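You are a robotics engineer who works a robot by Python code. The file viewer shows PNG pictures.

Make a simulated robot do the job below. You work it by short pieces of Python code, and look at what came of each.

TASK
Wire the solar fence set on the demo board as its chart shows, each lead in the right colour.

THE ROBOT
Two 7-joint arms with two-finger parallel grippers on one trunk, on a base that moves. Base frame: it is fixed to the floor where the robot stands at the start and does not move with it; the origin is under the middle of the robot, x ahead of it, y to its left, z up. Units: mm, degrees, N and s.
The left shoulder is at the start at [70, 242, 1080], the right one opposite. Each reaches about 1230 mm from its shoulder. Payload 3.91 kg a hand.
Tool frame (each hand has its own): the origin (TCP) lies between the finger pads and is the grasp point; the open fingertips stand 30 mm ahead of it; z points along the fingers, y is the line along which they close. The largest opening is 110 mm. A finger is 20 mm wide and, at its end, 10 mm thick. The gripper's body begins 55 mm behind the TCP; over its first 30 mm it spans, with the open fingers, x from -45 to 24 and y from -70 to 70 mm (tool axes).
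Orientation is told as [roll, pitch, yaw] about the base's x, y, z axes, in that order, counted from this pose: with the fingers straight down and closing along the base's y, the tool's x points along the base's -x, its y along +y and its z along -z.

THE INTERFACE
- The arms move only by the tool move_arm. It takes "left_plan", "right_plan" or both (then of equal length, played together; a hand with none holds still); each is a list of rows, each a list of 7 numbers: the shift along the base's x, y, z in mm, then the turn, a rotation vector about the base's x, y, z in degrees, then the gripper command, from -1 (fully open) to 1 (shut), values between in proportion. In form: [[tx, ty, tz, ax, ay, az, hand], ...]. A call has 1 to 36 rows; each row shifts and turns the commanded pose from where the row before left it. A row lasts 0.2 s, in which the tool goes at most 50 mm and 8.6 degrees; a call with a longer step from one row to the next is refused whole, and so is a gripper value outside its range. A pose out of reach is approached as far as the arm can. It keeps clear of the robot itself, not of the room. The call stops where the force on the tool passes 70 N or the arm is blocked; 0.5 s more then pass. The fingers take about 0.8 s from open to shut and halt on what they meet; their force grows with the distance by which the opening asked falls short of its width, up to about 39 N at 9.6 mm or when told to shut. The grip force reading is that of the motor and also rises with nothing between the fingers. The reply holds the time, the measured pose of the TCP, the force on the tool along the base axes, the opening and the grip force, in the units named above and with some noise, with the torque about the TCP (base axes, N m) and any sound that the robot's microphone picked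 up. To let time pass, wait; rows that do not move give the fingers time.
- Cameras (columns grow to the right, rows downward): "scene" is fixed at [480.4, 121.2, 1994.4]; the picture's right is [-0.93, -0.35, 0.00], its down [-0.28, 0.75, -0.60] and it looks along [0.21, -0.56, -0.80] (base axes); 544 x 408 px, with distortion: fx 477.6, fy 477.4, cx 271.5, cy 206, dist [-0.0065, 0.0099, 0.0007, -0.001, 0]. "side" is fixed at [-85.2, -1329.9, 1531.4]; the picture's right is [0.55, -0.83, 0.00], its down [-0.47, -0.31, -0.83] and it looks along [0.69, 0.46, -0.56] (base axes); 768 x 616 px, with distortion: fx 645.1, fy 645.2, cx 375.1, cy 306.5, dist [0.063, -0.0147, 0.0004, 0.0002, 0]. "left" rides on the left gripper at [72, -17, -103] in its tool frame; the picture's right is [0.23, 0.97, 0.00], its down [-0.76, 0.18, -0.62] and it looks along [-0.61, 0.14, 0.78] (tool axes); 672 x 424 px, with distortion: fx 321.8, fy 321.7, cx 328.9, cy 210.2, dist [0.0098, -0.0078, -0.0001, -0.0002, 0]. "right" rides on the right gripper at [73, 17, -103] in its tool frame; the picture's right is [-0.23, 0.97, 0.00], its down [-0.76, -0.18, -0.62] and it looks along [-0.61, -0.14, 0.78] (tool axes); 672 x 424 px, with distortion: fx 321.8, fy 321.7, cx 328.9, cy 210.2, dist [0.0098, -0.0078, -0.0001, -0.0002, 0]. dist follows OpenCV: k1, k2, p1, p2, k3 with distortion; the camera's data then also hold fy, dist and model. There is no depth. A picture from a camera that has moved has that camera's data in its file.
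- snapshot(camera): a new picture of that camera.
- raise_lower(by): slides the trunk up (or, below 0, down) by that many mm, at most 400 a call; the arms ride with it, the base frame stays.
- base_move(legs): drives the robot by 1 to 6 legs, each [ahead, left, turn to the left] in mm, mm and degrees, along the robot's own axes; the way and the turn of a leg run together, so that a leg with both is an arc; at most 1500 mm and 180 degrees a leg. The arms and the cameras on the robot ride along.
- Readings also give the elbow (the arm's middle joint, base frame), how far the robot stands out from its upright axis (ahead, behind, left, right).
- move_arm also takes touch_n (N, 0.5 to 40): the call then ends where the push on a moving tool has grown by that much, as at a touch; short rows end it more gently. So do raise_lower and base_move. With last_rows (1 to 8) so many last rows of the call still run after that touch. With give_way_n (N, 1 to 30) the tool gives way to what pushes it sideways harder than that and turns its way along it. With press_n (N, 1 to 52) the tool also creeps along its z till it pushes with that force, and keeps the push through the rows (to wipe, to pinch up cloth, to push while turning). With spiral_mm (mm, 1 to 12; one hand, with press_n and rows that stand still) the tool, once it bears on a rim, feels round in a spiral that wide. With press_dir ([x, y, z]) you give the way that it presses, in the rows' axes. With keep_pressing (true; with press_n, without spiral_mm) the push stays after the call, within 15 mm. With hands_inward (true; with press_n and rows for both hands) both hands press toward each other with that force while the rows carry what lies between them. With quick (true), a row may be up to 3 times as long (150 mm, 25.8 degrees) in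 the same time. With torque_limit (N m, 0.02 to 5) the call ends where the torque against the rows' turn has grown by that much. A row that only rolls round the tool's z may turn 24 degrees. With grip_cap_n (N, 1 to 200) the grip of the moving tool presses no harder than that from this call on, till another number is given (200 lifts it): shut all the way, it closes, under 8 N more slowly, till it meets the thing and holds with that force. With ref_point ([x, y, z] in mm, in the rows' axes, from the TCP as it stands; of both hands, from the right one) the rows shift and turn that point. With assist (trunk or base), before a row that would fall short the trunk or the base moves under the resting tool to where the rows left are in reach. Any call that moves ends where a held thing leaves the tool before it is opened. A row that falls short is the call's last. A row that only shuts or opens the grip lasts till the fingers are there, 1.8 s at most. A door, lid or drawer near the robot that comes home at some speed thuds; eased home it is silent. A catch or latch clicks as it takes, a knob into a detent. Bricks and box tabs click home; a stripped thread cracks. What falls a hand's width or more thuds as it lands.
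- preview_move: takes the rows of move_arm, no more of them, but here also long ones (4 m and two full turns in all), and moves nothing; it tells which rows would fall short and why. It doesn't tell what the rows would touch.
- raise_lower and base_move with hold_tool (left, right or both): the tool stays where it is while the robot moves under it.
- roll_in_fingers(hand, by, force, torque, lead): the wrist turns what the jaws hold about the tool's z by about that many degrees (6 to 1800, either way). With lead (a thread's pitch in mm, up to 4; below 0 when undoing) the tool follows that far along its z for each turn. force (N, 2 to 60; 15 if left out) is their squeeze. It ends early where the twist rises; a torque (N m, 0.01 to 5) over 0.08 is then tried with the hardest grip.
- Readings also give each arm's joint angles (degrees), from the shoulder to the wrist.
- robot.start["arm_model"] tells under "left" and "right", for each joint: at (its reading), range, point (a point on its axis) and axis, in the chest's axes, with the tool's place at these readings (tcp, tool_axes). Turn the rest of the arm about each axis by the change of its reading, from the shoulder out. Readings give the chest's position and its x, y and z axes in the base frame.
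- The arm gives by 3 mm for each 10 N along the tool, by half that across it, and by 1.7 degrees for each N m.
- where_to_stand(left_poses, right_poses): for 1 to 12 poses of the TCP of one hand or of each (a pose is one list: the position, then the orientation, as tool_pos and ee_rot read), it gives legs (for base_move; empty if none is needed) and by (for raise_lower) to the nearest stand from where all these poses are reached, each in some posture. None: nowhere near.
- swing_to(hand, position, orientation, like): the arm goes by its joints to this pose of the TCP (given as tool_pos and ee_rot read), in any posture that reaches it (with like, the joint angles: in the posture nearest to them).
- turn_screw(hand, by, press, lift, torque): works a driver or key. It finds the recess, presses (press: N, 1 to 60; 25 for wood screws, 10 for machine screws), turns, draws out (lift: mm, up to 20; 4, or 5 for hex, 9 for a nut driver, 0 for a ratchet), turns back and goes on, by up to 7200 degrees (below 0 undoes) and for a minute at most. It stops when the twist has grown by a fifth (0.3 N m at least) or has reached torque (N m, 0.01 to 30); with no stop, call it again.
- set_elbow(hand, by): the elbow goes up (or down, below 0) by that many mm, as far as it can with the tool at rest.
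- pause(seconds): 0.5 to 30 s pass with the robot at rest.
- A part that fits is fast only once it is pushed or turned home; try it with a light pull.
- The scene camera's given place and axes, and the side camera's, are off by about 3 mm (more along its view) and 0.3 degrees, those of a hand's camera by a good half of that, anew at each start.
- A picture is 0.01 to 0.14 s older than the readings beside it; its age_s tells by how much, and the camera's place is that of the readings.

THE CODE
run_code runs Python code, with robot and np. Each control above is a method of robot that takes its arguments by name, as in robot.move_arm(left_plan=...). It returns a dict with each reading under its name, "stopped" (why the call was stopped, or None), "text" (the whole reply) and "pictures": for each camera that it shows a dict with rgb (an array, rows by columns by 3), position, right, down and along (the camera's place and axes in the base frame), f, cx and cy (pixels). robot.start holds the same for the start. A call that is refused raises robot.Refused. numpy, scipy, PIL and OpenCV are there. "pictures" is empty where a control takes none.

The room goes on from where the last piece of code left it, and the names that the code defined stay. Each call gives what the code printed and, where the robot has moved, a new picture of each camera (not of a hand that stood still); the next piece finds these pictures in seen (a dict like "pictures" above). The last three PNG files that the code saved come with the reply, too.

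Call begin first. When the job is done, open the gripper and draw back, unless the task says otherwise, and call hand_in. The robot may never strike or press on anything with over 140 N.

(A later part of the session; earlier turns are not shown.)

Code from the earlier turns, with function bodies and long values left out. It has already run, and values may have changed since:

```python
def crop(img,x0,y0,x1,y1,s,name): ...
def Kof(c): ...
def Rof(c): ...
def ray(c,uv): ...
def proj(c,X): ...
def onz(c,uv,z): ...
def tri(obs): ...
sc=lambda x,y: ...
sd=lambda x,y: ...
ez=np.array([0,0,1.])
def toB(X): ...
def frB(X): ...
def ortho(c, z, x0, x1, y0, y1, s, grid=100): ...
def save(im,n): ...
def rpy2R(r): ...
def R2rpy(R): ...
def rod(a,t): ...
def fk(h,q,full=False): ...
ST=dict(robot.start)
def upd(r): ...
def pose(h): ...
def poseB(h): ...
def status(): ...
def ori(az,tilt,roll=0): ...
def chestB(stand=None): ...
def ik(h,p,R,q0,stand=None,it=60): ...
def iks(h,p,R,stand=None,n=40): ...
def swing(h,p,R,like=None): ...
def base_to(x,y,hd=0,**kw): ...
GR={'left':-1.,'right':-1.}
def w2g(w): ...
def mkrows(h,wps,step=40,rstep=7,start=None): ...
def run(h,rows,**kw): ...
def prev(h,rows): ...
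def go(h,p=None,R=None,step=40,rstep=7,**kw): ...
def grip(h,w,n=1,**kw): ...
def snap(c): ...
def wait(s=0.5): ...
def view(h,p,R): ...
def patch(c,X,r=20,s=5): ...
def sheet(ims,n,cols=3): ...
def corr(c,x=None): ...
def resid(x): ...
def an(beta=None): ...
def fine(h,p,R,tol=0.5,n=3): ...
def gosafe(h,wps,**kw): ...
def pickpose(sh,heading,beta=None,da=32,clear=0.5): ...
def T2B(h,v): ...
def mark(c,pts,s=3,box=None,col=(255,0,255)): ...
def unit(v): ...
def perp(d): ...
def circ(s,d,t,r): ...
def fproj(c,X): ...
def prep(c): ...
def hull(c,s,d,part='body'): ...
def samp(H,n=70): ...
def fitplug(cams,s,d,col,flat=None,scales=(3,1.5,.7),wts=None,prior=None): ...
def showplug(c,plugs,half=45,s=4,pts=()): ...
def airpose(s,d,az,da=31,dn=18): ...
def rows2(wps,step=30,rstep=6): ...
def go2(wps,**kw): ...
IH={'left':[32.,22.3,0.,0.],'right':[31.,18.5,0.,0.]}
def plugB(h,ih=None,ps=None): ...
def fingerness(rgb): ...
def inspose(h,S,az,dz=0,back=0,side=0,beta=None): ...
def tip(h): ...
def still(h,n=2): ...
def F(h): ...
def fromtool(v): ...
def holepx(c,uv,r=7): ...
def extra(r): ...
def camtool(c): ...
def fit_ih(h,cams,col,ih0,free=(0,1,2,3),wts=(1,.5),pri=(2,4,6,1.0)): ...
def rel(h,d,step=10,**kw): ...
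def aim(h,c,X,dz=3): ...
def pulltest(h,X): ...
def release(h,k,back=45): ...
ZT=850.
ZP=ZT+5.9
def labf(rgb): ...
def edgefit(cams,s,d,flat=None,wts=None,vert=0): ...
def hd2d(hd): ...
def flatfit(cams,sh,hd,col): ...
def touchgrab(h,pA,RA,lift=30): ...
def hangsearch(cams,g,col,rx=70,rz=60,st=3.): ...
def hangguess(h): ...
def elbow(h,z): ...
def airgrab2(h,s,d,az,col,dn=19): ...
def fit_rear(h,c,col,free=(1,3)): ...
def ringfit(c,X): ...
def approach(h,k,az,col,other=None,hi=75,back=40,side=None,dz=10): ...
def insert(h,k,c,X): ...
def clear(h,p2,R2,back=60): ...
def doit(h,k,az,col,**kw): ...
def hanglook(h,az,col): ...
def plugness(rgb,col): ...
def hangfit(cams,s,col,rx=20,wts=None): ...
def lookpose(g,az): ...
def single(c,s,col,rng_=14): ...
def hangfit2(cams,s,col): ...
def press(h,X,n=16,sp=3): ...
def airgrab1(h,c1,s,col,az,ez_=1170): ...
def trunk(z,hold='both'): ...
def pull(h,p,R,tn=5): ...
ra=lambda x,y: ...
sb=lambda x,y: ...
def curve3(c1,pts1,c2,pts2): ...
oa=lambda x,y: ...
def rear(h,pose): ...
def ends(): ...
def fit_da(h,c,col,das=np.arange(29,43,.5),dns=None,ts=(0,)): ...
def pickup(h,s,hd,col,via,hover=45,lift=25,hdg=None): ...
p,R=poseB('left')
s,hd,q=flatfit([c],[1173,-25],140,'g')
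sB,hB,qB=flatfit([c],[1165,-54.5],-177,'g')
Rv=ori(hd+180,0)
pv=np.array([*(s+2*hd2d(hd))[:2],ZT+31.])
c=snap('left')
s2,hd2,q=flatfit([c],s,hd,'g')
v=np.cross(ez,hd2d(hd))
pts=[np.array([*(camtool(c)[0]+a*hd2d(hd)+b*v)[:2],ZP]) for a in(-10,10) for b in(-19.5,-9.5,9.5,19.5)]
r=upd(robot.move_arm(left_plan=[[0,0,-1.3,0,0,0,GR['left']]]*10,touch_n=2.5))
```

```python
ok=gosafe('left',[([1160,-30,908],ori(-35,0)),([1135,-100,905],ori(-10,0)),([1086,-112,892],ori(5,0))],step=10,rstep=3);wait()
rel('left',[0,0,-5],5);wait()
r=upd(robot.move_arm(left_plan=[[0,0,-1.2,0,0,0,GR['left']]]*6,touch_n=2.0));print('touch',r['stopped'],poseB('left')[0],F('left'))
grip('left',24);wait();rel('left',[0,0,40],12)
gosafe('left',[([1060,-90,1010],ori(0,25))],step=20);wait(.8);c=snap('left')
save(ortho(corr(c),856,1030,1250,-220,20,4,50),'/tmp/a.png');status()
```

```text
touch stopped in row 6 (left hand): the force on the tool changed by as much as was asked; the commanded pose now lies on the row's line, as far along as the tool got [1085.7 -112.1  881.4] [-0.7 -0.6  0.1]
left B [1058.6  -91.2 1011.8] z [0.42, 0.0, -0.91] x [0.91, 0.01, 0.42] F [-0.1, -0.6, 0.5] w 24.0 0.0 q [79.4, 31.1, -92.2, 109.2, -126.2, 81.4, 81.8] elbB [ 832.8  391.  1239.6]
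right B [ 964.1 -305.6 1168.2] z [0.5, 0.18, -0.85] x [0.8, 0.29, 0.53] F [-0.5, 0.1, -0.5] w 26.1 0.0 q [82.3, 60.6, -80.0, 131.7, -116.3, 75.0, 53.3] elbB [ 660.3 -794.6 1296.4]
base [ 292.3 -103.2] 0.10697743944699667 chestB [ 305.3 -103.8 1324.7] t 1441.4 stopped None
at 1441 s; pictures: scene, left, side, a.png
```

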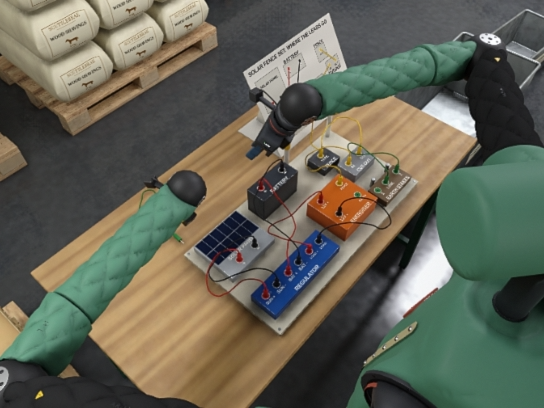

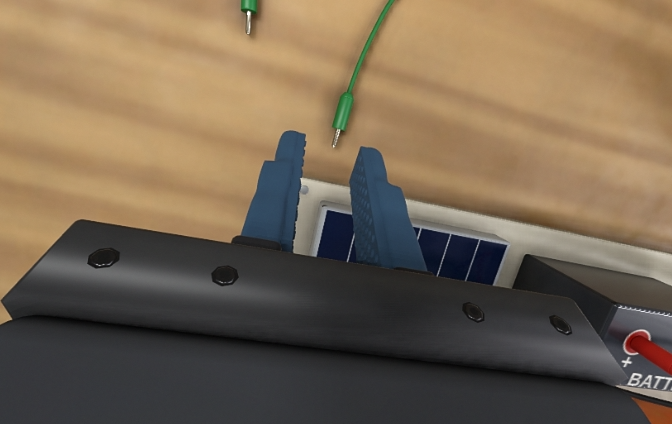

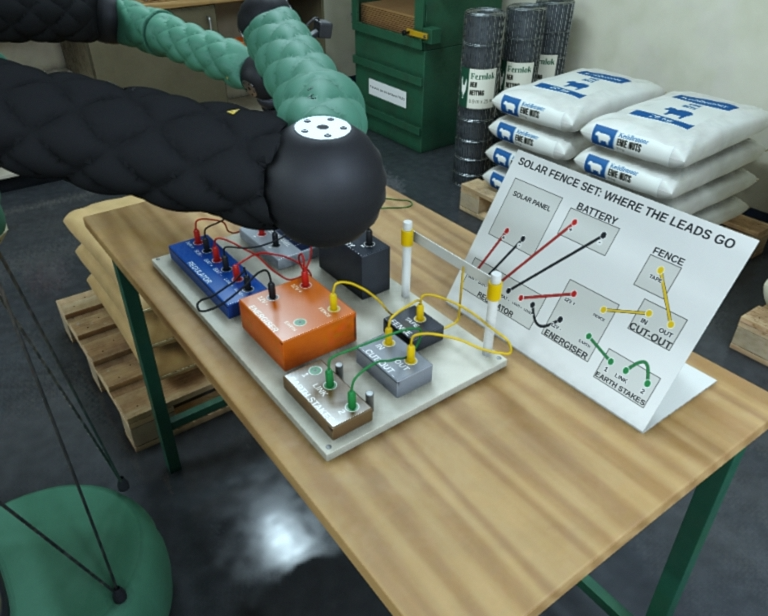

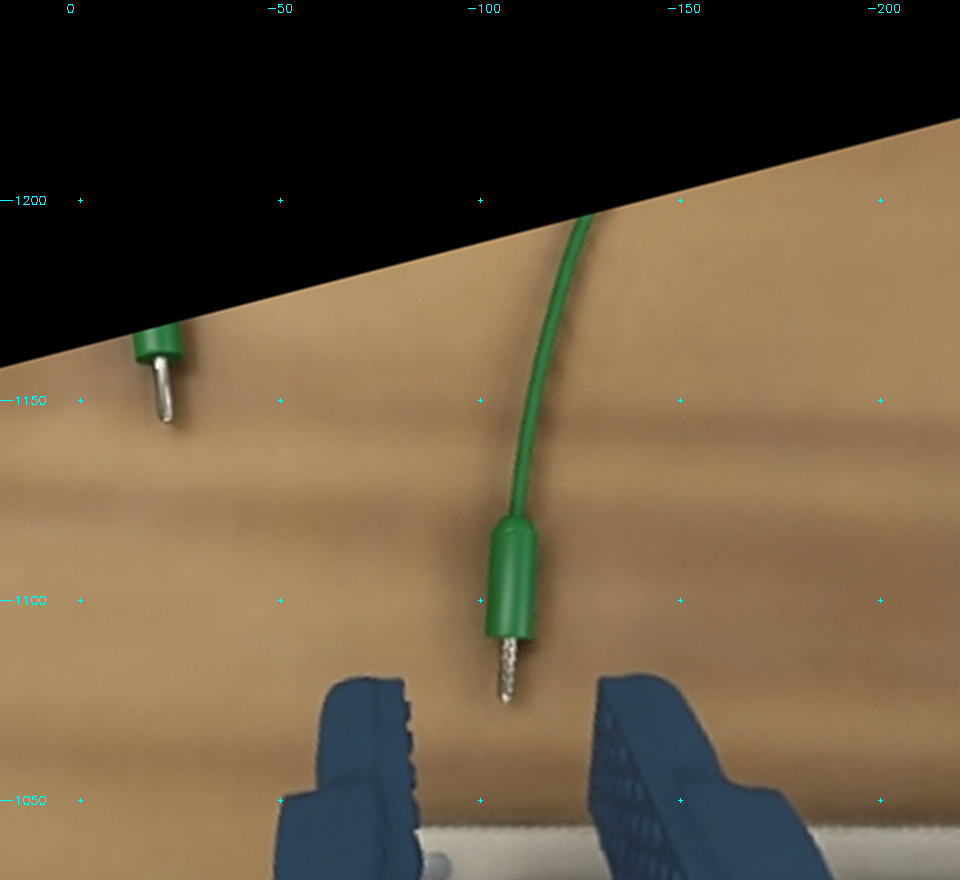

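```python
s,hd,q=flatfit([c],[1090.5,-107.5],177,'g');print(s,hd,q)
pA,RA=pickpose(s,hd,da=33.5);print(pA)
via=[([1100,-105,1030],ori(-2,-5)),(pA+[0,0,110],ori(hd+180,-25))]
print(prev('left',mkrows('left',via+[(pA,RA)])))
print([(round(m,1),np.round(q_),np.round(toB(e))) for m,q_,e in iks('left',pA,RA)[:2]])
```

```text
[1090.7 -107.   855.9] 176.57874076369814 0.6310095191001892
[1124.1 -109.   878.8]
every row is in reach
[(np.float64(18.7), array([  86.,    4., -126.,   52.,  -42.,   96.,   33.]), array([ 804.,  461., 1256.])), (np.float64(15.0), array([  88.,    3., -132.,   51.,  -37.,   95.,   31.]), array([ 810.,  449., 1272.]))]
at 1441 s; pictures: scene, side
```

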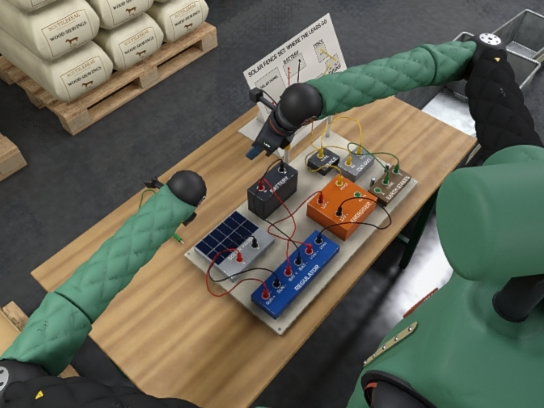

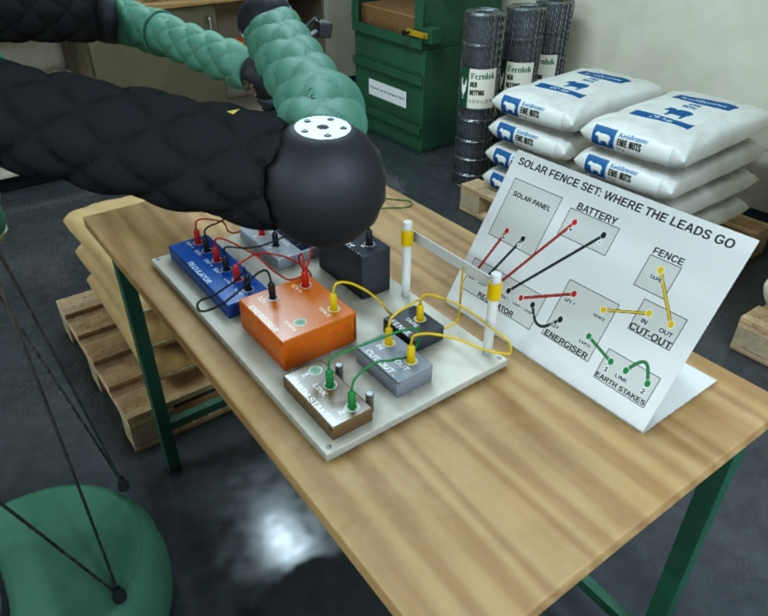

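```python
im=pickup('left',s,hd,'g',via);sheet(im,'/tmp/a.png',3);status()
```

```text
refit [-3.2 -0.7  0. ] -0.1 0.52
touch True [-2.1  0.7 -1.2] [ 0.6 -0.2  0.6]
w 10.2 39.3 [-0.5  0.7  2. ]
w 10.2 [-0.8 -0.3 -0.8]
[33.  23.5  0.   0. ]
left B [1121.2 -109.4  901.9] z [-0.71, 0.04, -0.71] x [0.7, -0.04, -0.71] F [-0.9, 0.0, -0.8] w 10.2 38.6 q [76.1, 9.6, -98.7, 53.4, -65.6, 107.0, 42.0] elbB [ 884.6  197.5 1193.7]
right B [ 964.  -305.6 1168.4] z [0.5, 0.18, -0.85] x [0.8, 0.29, 0.53] F [1.0, 0.1, 0.0] w 26.1 0.2 q [82.0, 60.5, -80.2, 131.9, -116.9, 74.9, 53.6] elbB [ 662.2 -794.9 1295.1]
base [ 292.3 -103.2] 0.10697743944699667 chestB [ 306.1 -105.  1330.8] t 1456.6 stopped None
at 1457 s; pictures: scene, left, side, a.png
```

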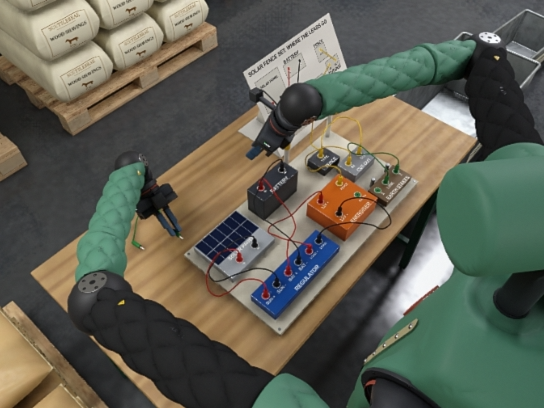

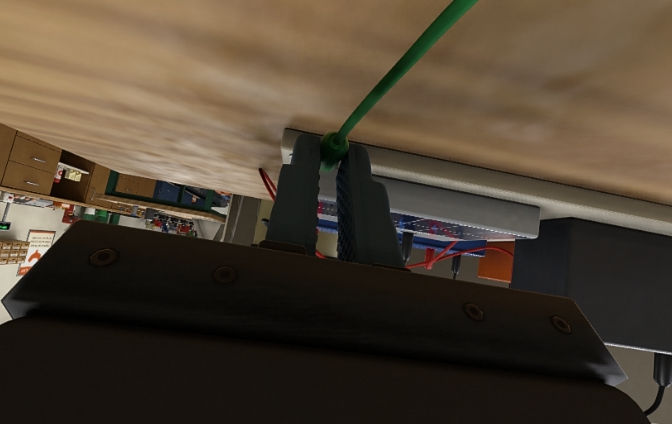

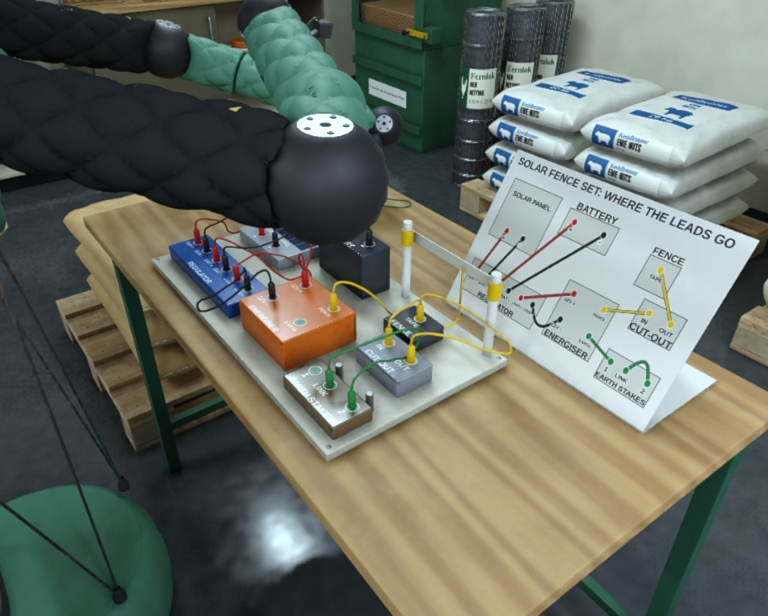

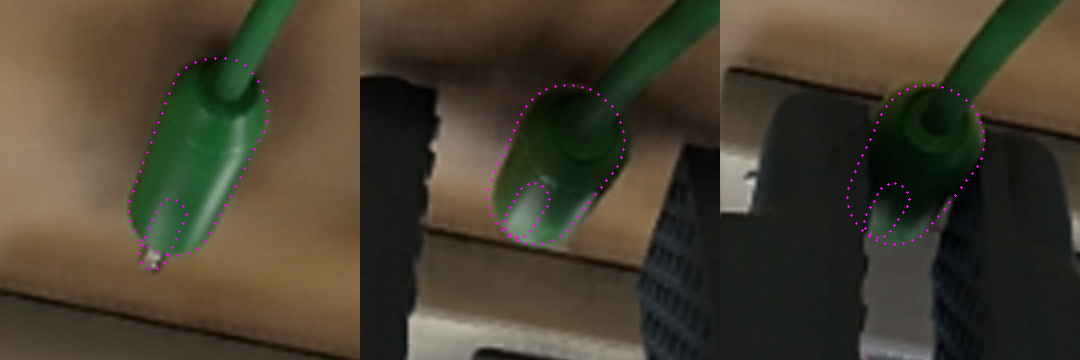

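```python
ok=gosafe('left',[([1110,-70,1010],ori(-3,-25)),([1090,0,1200],ori(-5,-3)),([1020,90,1415],ori(-20,5))],step=16,rstep=4);wait(1.);status()
c=snap('left');o=fit_da('left',c,'g',das=np.arange(28,39,.5),dns=np.arange(21,25.1,.5));print([(round(float(a),2),b) for a,b in o[:5]])
sheet([showplug(c,[plugB('left',o[0][1],camtool(c))],45,8)],'/tmp/a.png',1)
if ok:
    base_to(100,-200);gosafe('left',[([790,60,1425],ori(-40,5))],step=12);status()
```

```text
left B [1018.4   90.2 1414.4] z [0.08, -0.03, -1.0] x [0.94, -0.34, 0.09] F [0.5, -0.3, -0.7] w 10.2 38.9 q [109.6, 46.1, -84.1, 105.6, -74.7, 101.2, 41.6] elbB [ 738.   507.6 1469.4]
right B [ 964.3 -304.5 1167.9] z [0.5, 0.18, -0.85] x [0.8, 0.29, 0.53] F [-0.3, -0.4, -0.1] w 26.1 0.1 q [82.0, 60.7, -80.1, 131.7, -116.7, 74.7, 53.2] elbB [ 660.6 -799.3 1296.2]
base [ 292.3 -103.2] 0.10697743944699667 chestB [ 304.7 -102.8 1329.8] t 1467.4 stopped None
[(6.79, array([32.5, 23.5,  0. , -0.3])), (6.79, array([31. , 23. ,  0. , -0.6])), (6.79, array([30.5, 23. ,  0. , -0.6])), (6.78, array([32. , 23.5,  0. , -0.3])), (6.75, array([34., 24.,  0.,  0.]))]
left B [ 790.3   60.4 1423.4] z [0.07, -0.05, -1.0] x [0.77, -0.64, 0.09] F [-0.2, 0.8, -0.8] w 10.2 39.0 q [108.4, 53.1, -80.6, 108.9, -73.0, 103.8, 19.2] elbB [ 497.8  455.7 1446.4]
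right B [ 768.7 -398.7 1168.6] z [0.5, 0.18, -0.85] x [0.8, 0.29, 0.53] F [0.5, 0.7, 0.2] w 26.1 0.1 q [81.9, 60.6, -80.1, 131.6, -116.6, 74.7, 53.2] elbB [ 466.2 -891.9 1297.8]
base [  96.9 -196.9] 0.6069774394469967 chestB [ 108.5 -200.1 1329. ] t 1472.6 stopped None
at 1473 s; pictures: scene, right, left, side, a.png
```

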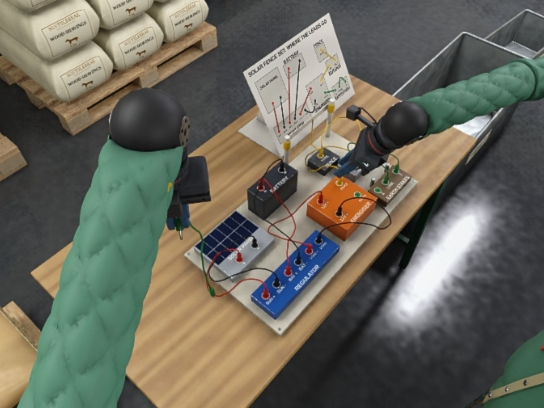

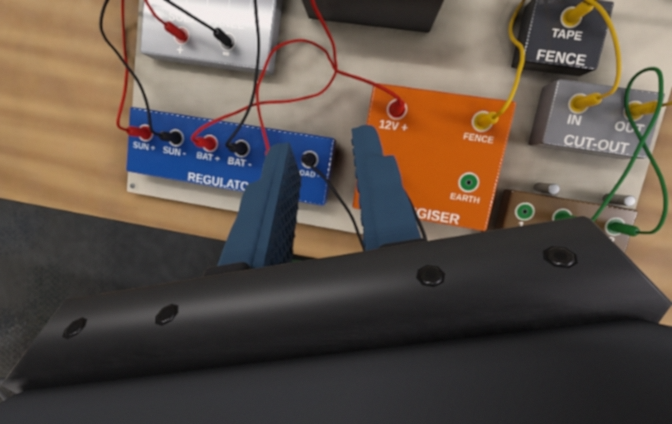

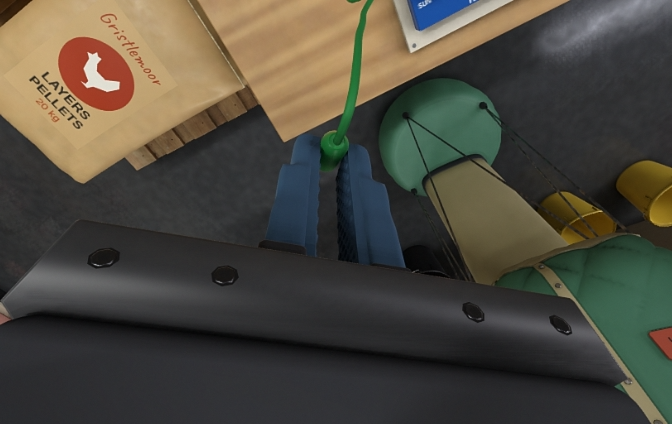

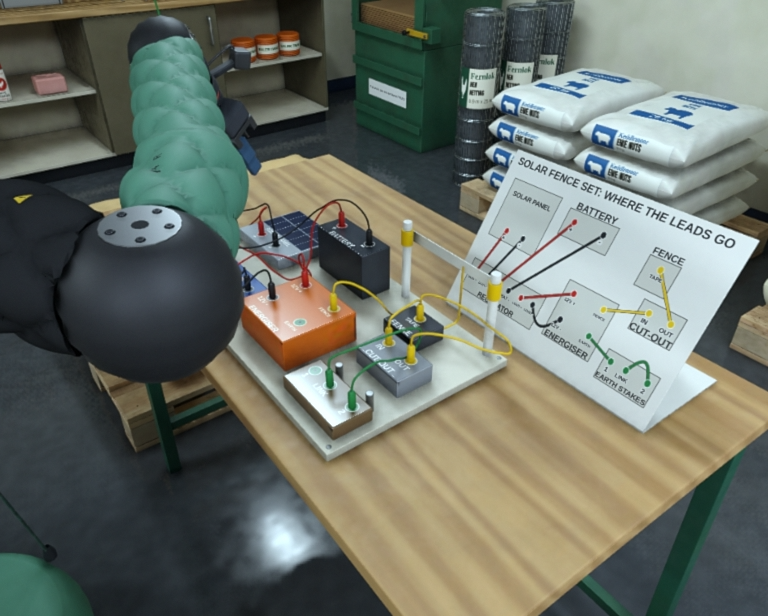

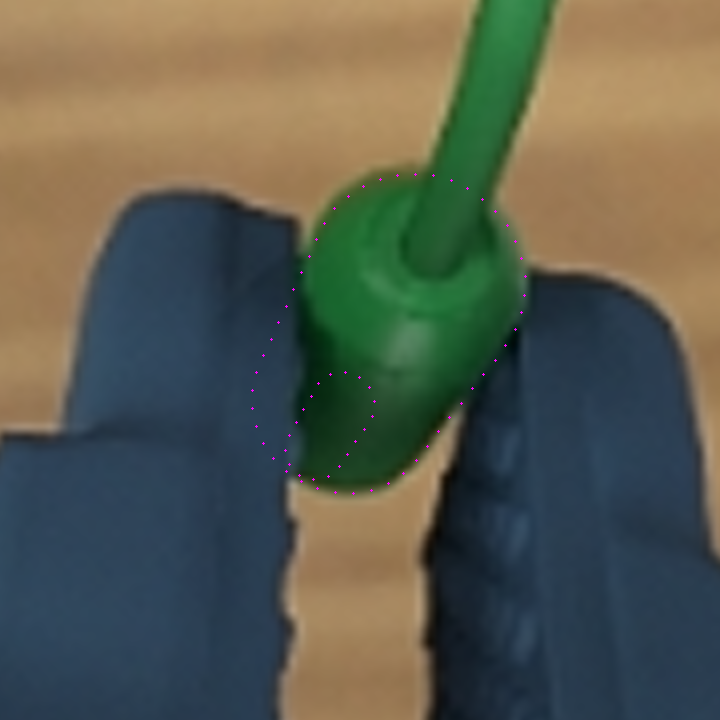

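```python
IH['left']=np.array([31.,23.,0,-.4])
c1,s,q=hanglook('right',45,'g')
if q>.45:
    s,d,c3,im=airgrab1('right',c1,s,'g',45);sheet(im,'/tmp/a.png',4)
status()
```

```text
guess [ 832.6   25.3 1018.4] found [ 825.6   21.3 1021.4] 0.9954174608124627 elb [ 635.1 -657.8 1163.1]
   right miss 0.7 depth 5.2 (np.float32(0.93), np.float64(0.0))
   right miss 0.4 depth 2.9 (np.float32(0.95), np.float64(0.0))
   scene miss 1.3 depth -0.6 (np.float32(0.49), 0)
   ('side', 'skip', np.float32(0.02))
hang [ 831.1   27.7 1009.8]
left B [ 790.6   60.6 1422.8] z [0.07, -0.06, -1.0] x [0.77, -0.64, 0.09] F [-0.4, -0.3, -0.1] w 10.2 39.0 q [108.9, 53.0, -81.1, 109.0, -72.8, 103.6, 19.4] elbB [ 494.4  456.3 1450.5]
right B [ 781.1  -24.4 1051.3] z [0.5, 0.5, -0.71] x [0.5, 0.5, 0.71] F [-1.0, -0.2, 0.8] w 46.4 0.0 q [73.0, 23.7, -88.0, 116.2, -142.4, 63.3, 55.5] elbB [ 660.  -621.8 1182. ]
base [  96.8 -197. ] 0.6069774394469967 chestB [ 109.  -196.8 1329.8] t 1486.0 stopped None
at 1486 s; pictures: scene, right, side, a.png
```

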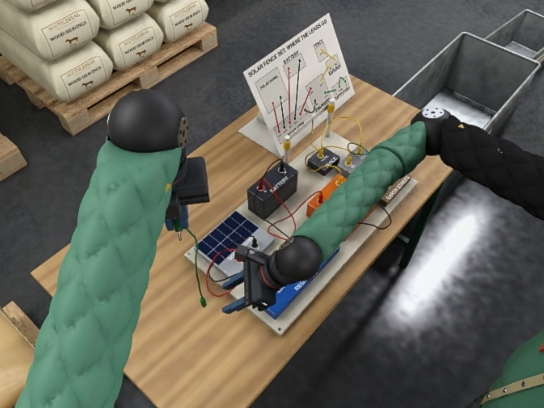

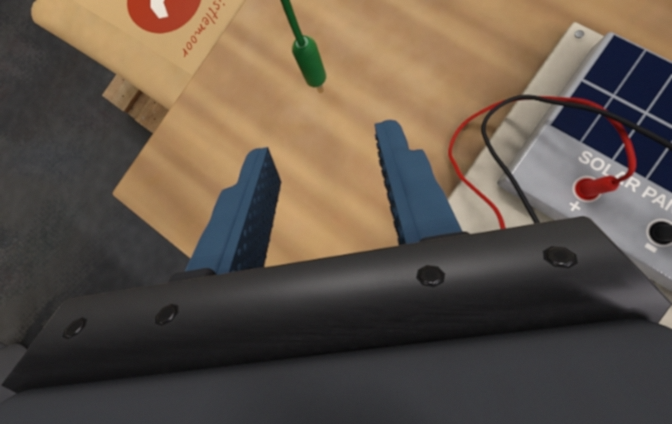

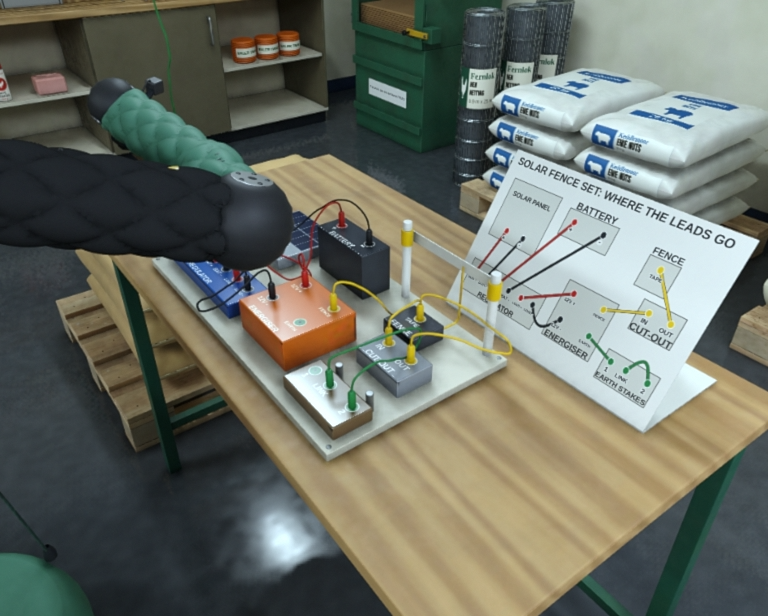

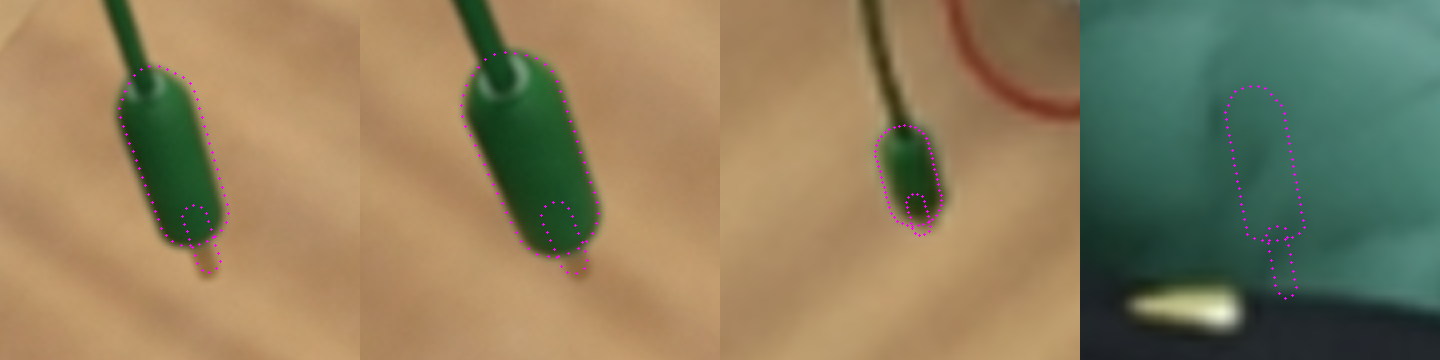

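```python
c4,c5=airgrab2('right',s+[0,0,1],d,45,'g')
sheet([showplug(k,[plugB('right',None,camtool(k))]) for k in (c4,c5)],'/tmp/a.png',2);status()
if 9.5<ST['right_grip_width']<11.2:
    go2([{'left':([770,50,1300],ori(-35,15)),'right':([830,-130,1110],ori(40,35))},{'left':([790,-70,1190],ori(-25,35)),'right':([810,-310,1190],ori(25,35))}],step=18,rstep=4)
    trunk(1250);status();base_to(70,-430);status()
```

```text
w 10.4 38.8 [ 0.3  0.1 -0.4]
[33.  19.   0.  -0.3]
left B [ 790.6   60.6 1422.8] z [0.07, -0.06, -1.0] x [0.77, -0.64, 0.09] F [0.0, 0.1, 0.2] w 10.2 39.0 q [108.8, 53.0, -81.1, 109.2, -72.9, 103.4, 19.4] elbB [ 495.5  454.  1452.4]
right B [ 816.3   15.3 1045.8] z [0.5, 0.5, -0.71] x [0.5, 0.5, 0.71] F [0.3, 0.0, -0.4] w 10.4 38.8 q [73.1, 19.4, -88.0, 109.1, -141.3, 60.9, 53.1] elbB [ 669.  -580.5 1184.1]
base [  96.9 -196.9] 0.6069774394469967 chestB [ 109.4 -195.9 1331.7] t 1491.8 stopped None
left B [ 790.   -71.9 1192.8] z [0.52, -0.25, -0.82] x [0.74, -0.35, 0.57] F [0.0, -0.3, -0.2] w 10.2 39.0 q [95.8, 51.5, -83.7, 127.3, -108.4, 74.2, 52.9] elbB [ 525.3  446.5 1292.3]
right B [ 808.5 -309.3 1191.1] z [0.52, 0.24, -0.82] x [0.75, 0.34, 0.57] F [0.3, 0.3, -1.3] w 10.4 38.6 q [89.6, 49.4, -77.2, 125.2, -110.7, 78.3, 52.3] elbB [ 552.6 -826.  1259.2]
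base [  96.9 -196.9] 0.6069774394469967 chestB [ 108.2 -197.8 1252.3] t 1498.8 stopped None
left B [ 763.8 -298.5 1193.1] z [0.52, -0.24, -0.82] x [0.74, -0.35, 0.57] F [-0.5, -0.2, -0.9] w 10.2 38.7 q [95.7, 51.4, -83.7, 127.2, -108.5, 74.2, 52.9] elbB [ 490.7  219.1 1292.3]
right B [ 782.2 -537.2 1190.4] z [0.52, 0.25, -0.82] x [0.74, 0.35, 0.58] F [0.4, 0.0, -0.1] w 10.4 39.4 q [89.5, 49.4, -77.2, 125.3, -110.9, 78.2, 52.4] elbB [  531.9 -1054.2  1255.9]
base [  72.5 -430.4] 1.1069774394469967 chestB [  80.7 -432.6 1252.1] t 1501.2 stopped None
at 1501 s; pictures: scene, right, left, side, a.png
```

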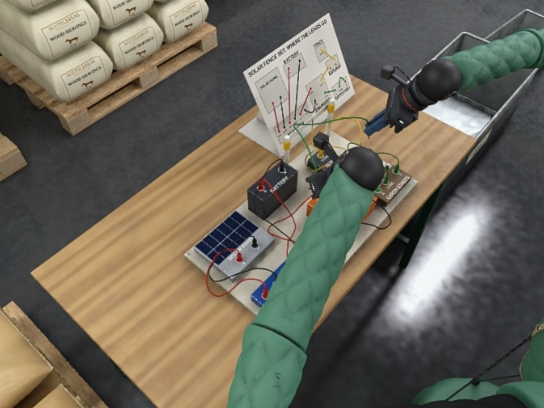

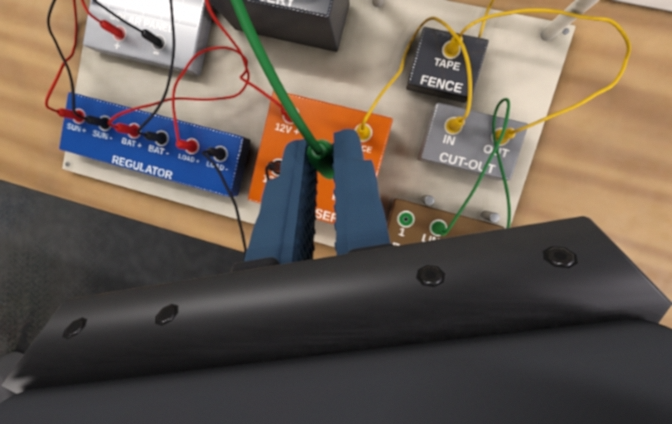

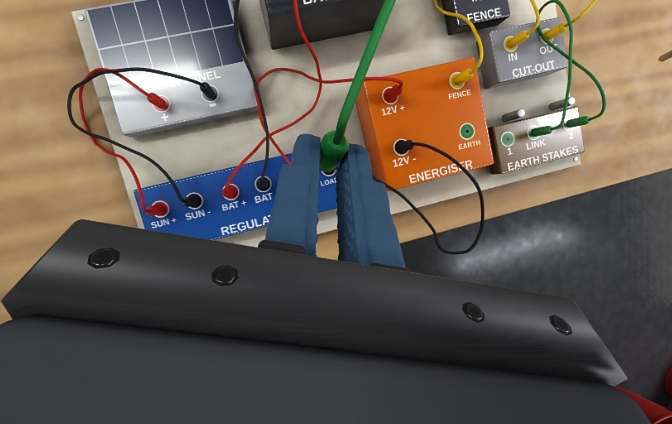

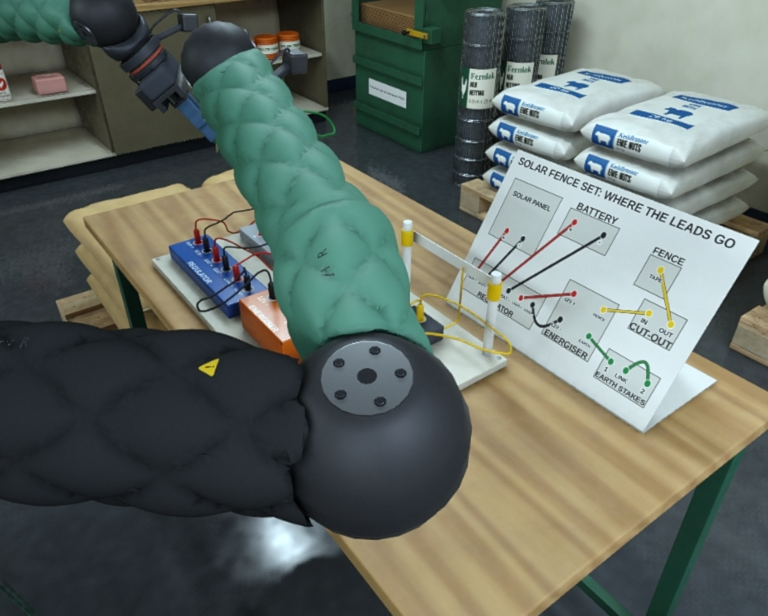

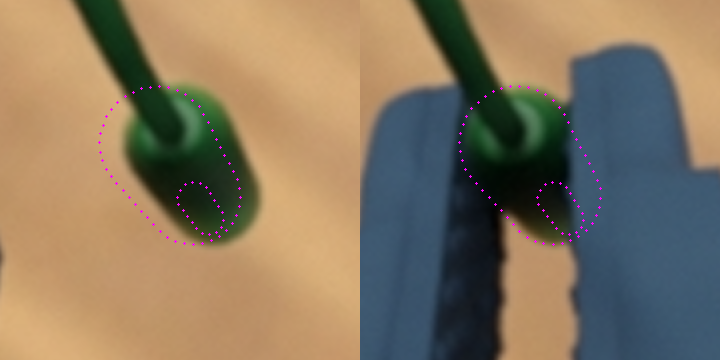

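```python
ok=go2([{'left':([790,-305,1140],ori(-25,45)),'right':([770,-540,1110],ori(28,45))}],step=15,rstep=3)
if ok:
    ok,im=doit('right','EE',28,'g',other=([800,-310,1115],ori(-25,45)),hi=70,back=40,side=4)
    sheet(im,'/tmp/a.png',3);status()
```

```text
ring [-1.3  0.1  0. ] 0.03 48 8.77 ih [33.  18.8  0.  -0.3] was [33.  19.   0.  -0.3] elb [ 496.3  214.8 1239.9] [  466.2 -1093.   1141.8]
STOP right stopped in row 5 (right hand): it sank and bears again, or is held from two sides; the commanded pose is now the measured one
["right joints allow a turn about the tool's z of: [180.0, -280.0]", 'the right tool went since the first touch: [-0.9, 0.0, -6.5]', 'heard: snap']
tip [  0.4   0.4 -15.4] [  0.3   0.9 -17. ] F [-1.  -1.9  1. ] w 10.4
pull held True rise 0.1 F [-1.3  0.5 -2.3] after 0.1 []
EE IN
left B [ 799.6 -308.9 1115.4] z [0.63, -0.31, -0.71] x [0.64, -0.3, 0.7] F [1.2, -0.6, 0.3] w 10.2 39.1 q [87.2, 51.2, -86.3, 126.4, -126.9, 63.8, 56.8] elbB [ 492.7  215.5 1234.1]
right B [ 736.7 -546.5  988.2] z [0.63, 0.35, -0.69] x [0.61, 0.33, 0.72] F [-0.9, 1.0, -0.1] w 25.7 0.1 q [68.2, 55.7, -82.7, 133.1, -145.2, 61.9, 58.9] elbB [  460.8 -1093.4  1133.1]
base [  72.6 -430. ] 1.1069774394469967 chestB [  79.9 -431.9 1252.3] t 1521.6 stopped None
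at 1522 s; pictures: scene, right, left, side, a.png
```

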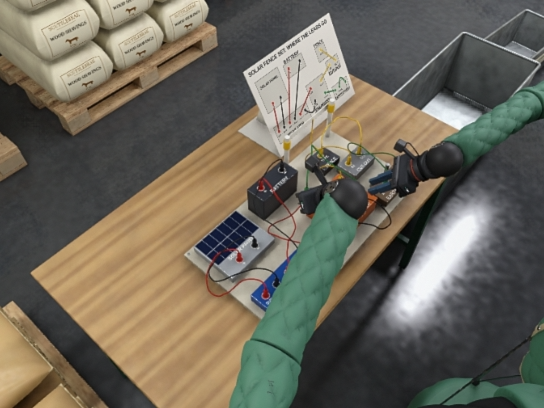

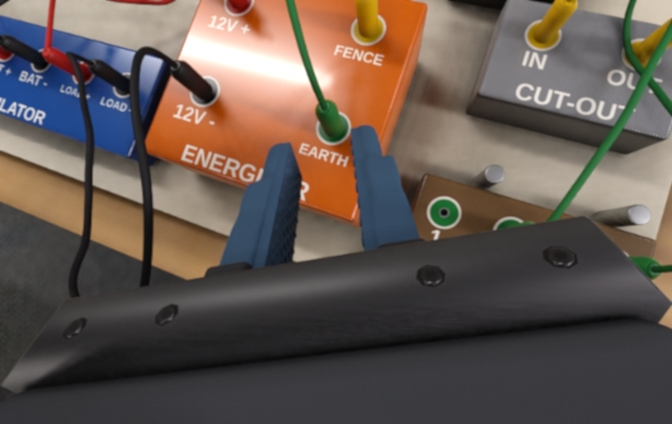

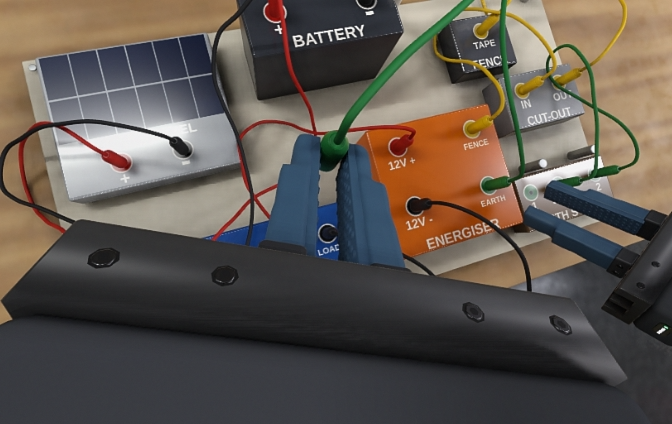

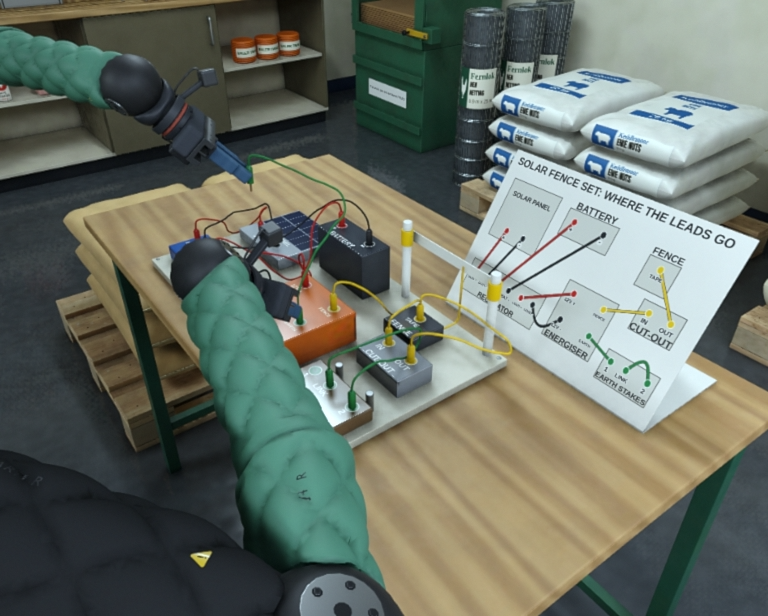

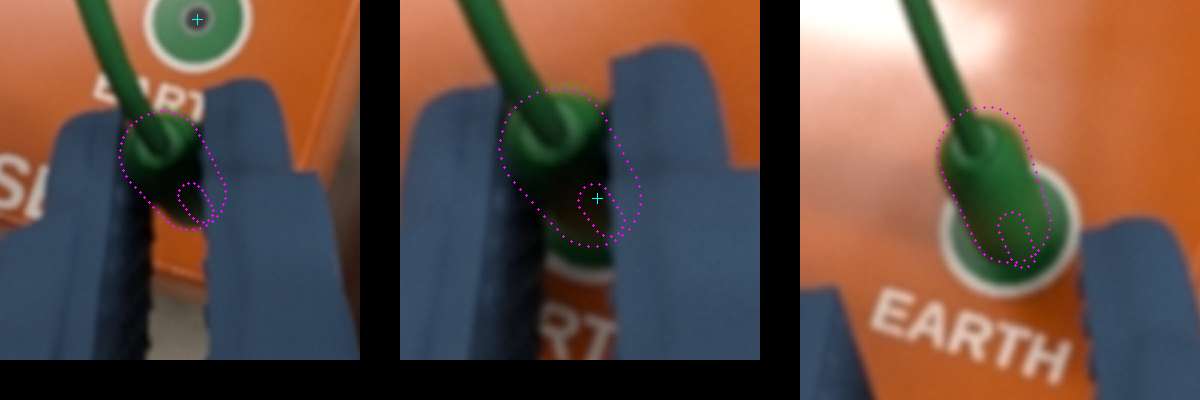

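```python
p,R=poseB('right')
gosafe('right',[(p-R[:,2]*40+[0,0,15],None),([720,-720,1110],ori(15,42)),([840,-890,1120],ori(5,42))],step=20,rstep=4);status()
go2([{'left':([760,-450,1120],ori(-20,45))},{'left':([735,-590,1085],ori(-12,45))}],step=12,rstep=3);wait(.8);status()
```

```text
left B [ 798.7 -309.9 1116.2] z [0.63, -0.31, -0.71] x [0.64, -0.3, 0.7] F [0.7, 0.6, 0.3] w 10.2 39.1 q [86.6, 51.3, -86.6, 126.3, -127.6, 63.4, 56.9] elbB [ 495.6  220.3 1238.6]
right B [ 841.2 -891.3 1121.4] z [0.67, 0.06, -0.74] x [0.74, 0.06, 0.67] F [-0.4, 0.9, -0.2] w 25.7 0.0 q [75.0, 78.0, -72.0, 117.3, -117.8, 60.3, 40.9] elbB [  299.8 -1189.1  1234.1]
base [  72.6 -430. ] 1.1069774394469967 chestB [  79.7 -434.  1258.2] t 1527.4 stopped None
left B [ 736.3 -589.3 1084.1] z [0.69, -0.14, -0.71] x [0.69, -0.15, 0.71] F [-0.4, -1.4, -0.3] w 10.2 38.8 q [85.8, 16.4, -89.1, 119.5, -139.2, 91.1, 88.8] elbB [ 664.7  -57.6 1214.1]
right B [ 841.4 -891.1 1121. ] z [0.67, 0.06, -0.74] x [0.74, 0.07, 0.67] F [0.0, -0.1, -0.7] w 25.7 0.0 q [76.1, 77.8, -72.0, 117.5, -117.3, 61.3, 40.9] elbB [  300.5 -1190.1  1223. ]
base [  72.6 -430. ] 1.1069774394469967 chestB [  79.3 -435.9 1248.3] t 1534.5 stopped None
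at 1535 s; pictures: scene, right, left, side
```

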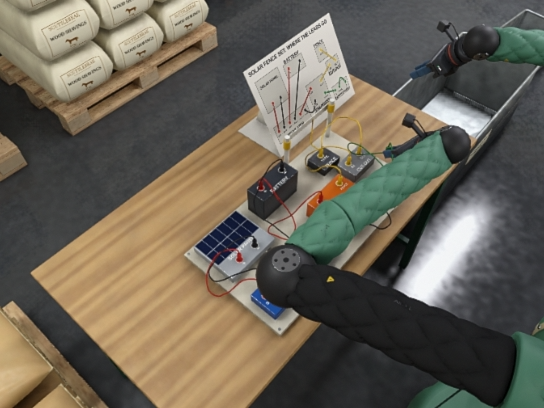

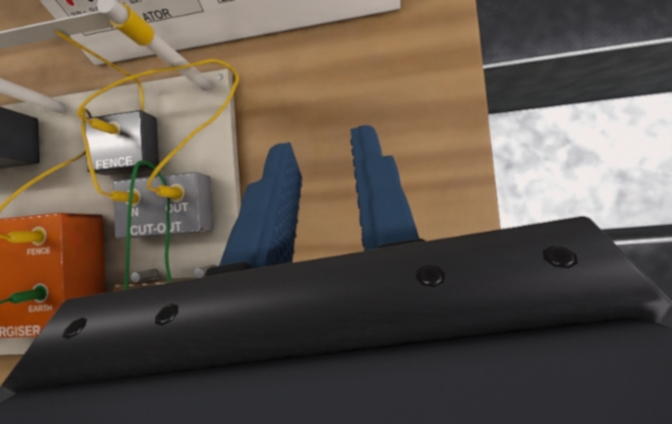

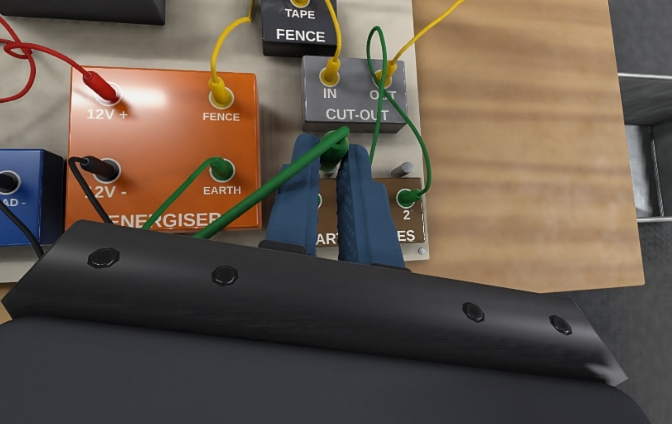

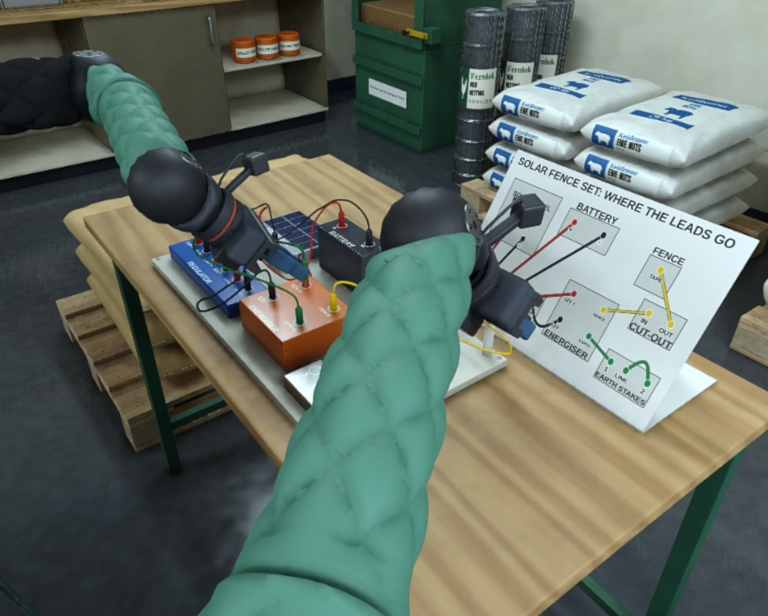

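```python
o=approach('left','S1',-6,'g',hi=70,back=38,side=-6);c,X,good=o;print(good)
sheet([showplug(c,[plugB('left',None,camtool(c))],70,4,[X])],'/tmp/a.png',1);status()
```

```text
ring [-0.7  1.3  0. ] 0.04 48 9.04 ih [31.  23.5  0.  -0.6] was [31.  23.   0.  -0.4] elb [ 654.5  -96.3 1128.5] [  300.5 -1190.1  1223. ]
True
left B [ 699.9 -602.2  945.9] z [0.71, -0.08, -0.7] x [0.7, -0.07, 0.71] F [0.0, -0.6, -0.7] w 10.2 39.2 q [77.3, 12.7, -98.0, 117.8, -151.0, 93.9, 99.3] elbB [ 654.5  -96.3 1128.5]
right B [ 841.4 -891.1 1121. ] z [0.67, 0.06, -0.74] x [0.74, 0.07, 0.67] F [0.6, -0.4, -0.2] w 25.7 0.0 q [76.1, 77.7, -72.0, 117.5, -117.3, 61.4, 40.9] elbB [  300.5 -1190.1  1223. ]
base [  72.6 -430. ] 1.1069774394469967 chestB [  79.1 -436.2 1248.1] t 1537.6 stopped None
at 1538 s; pictures: scene, left, side, a.png
```

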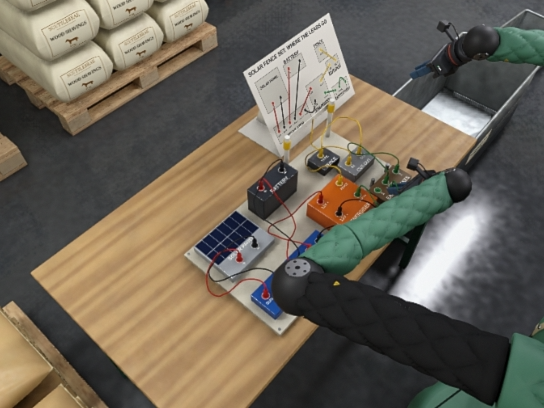

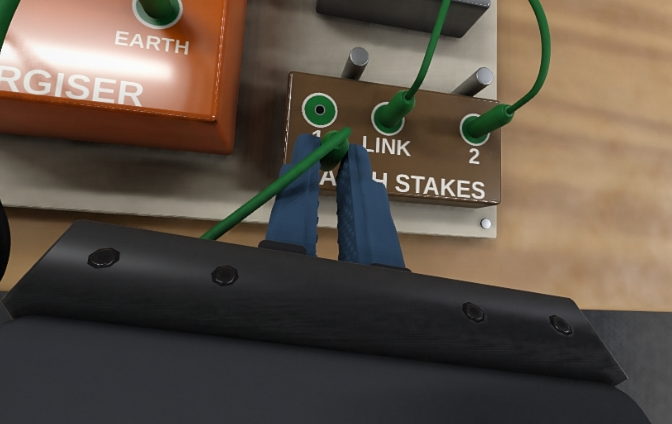

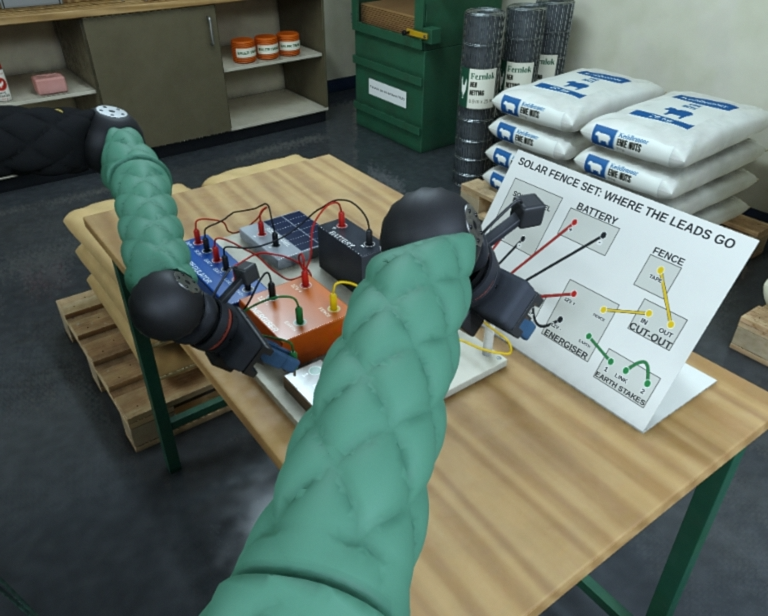

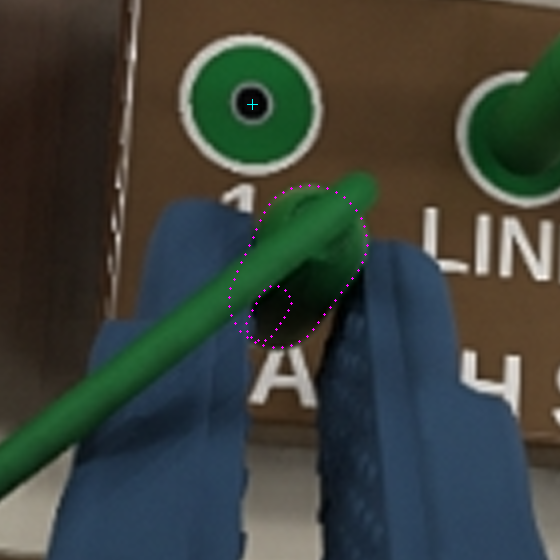

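```python
IH['left']=np.array([31.,23.1,0,-.5])
ok,im=insert('left','S1',c,X);sheet(im,'/tmp/a.png',3);status()
```

```text
STOP left stopped in row 5 (left hand): it sank and bears again, or is held from two sides; the commanded pose is now the measured one
["left joints allow a turn about the tool's z of: [200.0, -80.0]", 'the left tool went since the first touch: [-1.4, 0.5, -7.3]', 'heard: snap']
tip [ -0.2  -1.7 -15.4] [  0.3  -0.8 -14.2] F [-1.3  1.   2.8] w 10.2
pull held True rise 0.1 F [ 0.9 -2.5 -0.1] after 0.0 []
S1 IN
left B [ 700.8 -595.7  951. ] z [0.74, -0.07, -0.66] x [0.66, -0.06, 0.75] F [0.5, 0.1, -0.6] w 25.6 0.1 q [78.2, 12.9, -99.6, 118.6, -154.0, 94.7, 101.5] elbB [ 654.8  -91.3 1138.8]
right B [ 841.3 -892.2 1120.3] z [0.67, 0.06, -0.74] x [0.74, 0.07, 0.67] F [-0.7, 0.6, 0.3] w 25.7 0.0 q [75.9, 77.8, -72.2, 117.5, -117.5, 61.1, 41.0] elbB [  301.4 -1189.5  1229.7]
base [  72.6 -430. ] 1.1069774394469967 chestB [  80.1 -436.5 1252.1] t 1551.6 stopped None
at 1552 s; pictures: scene, left, side, a.png
```

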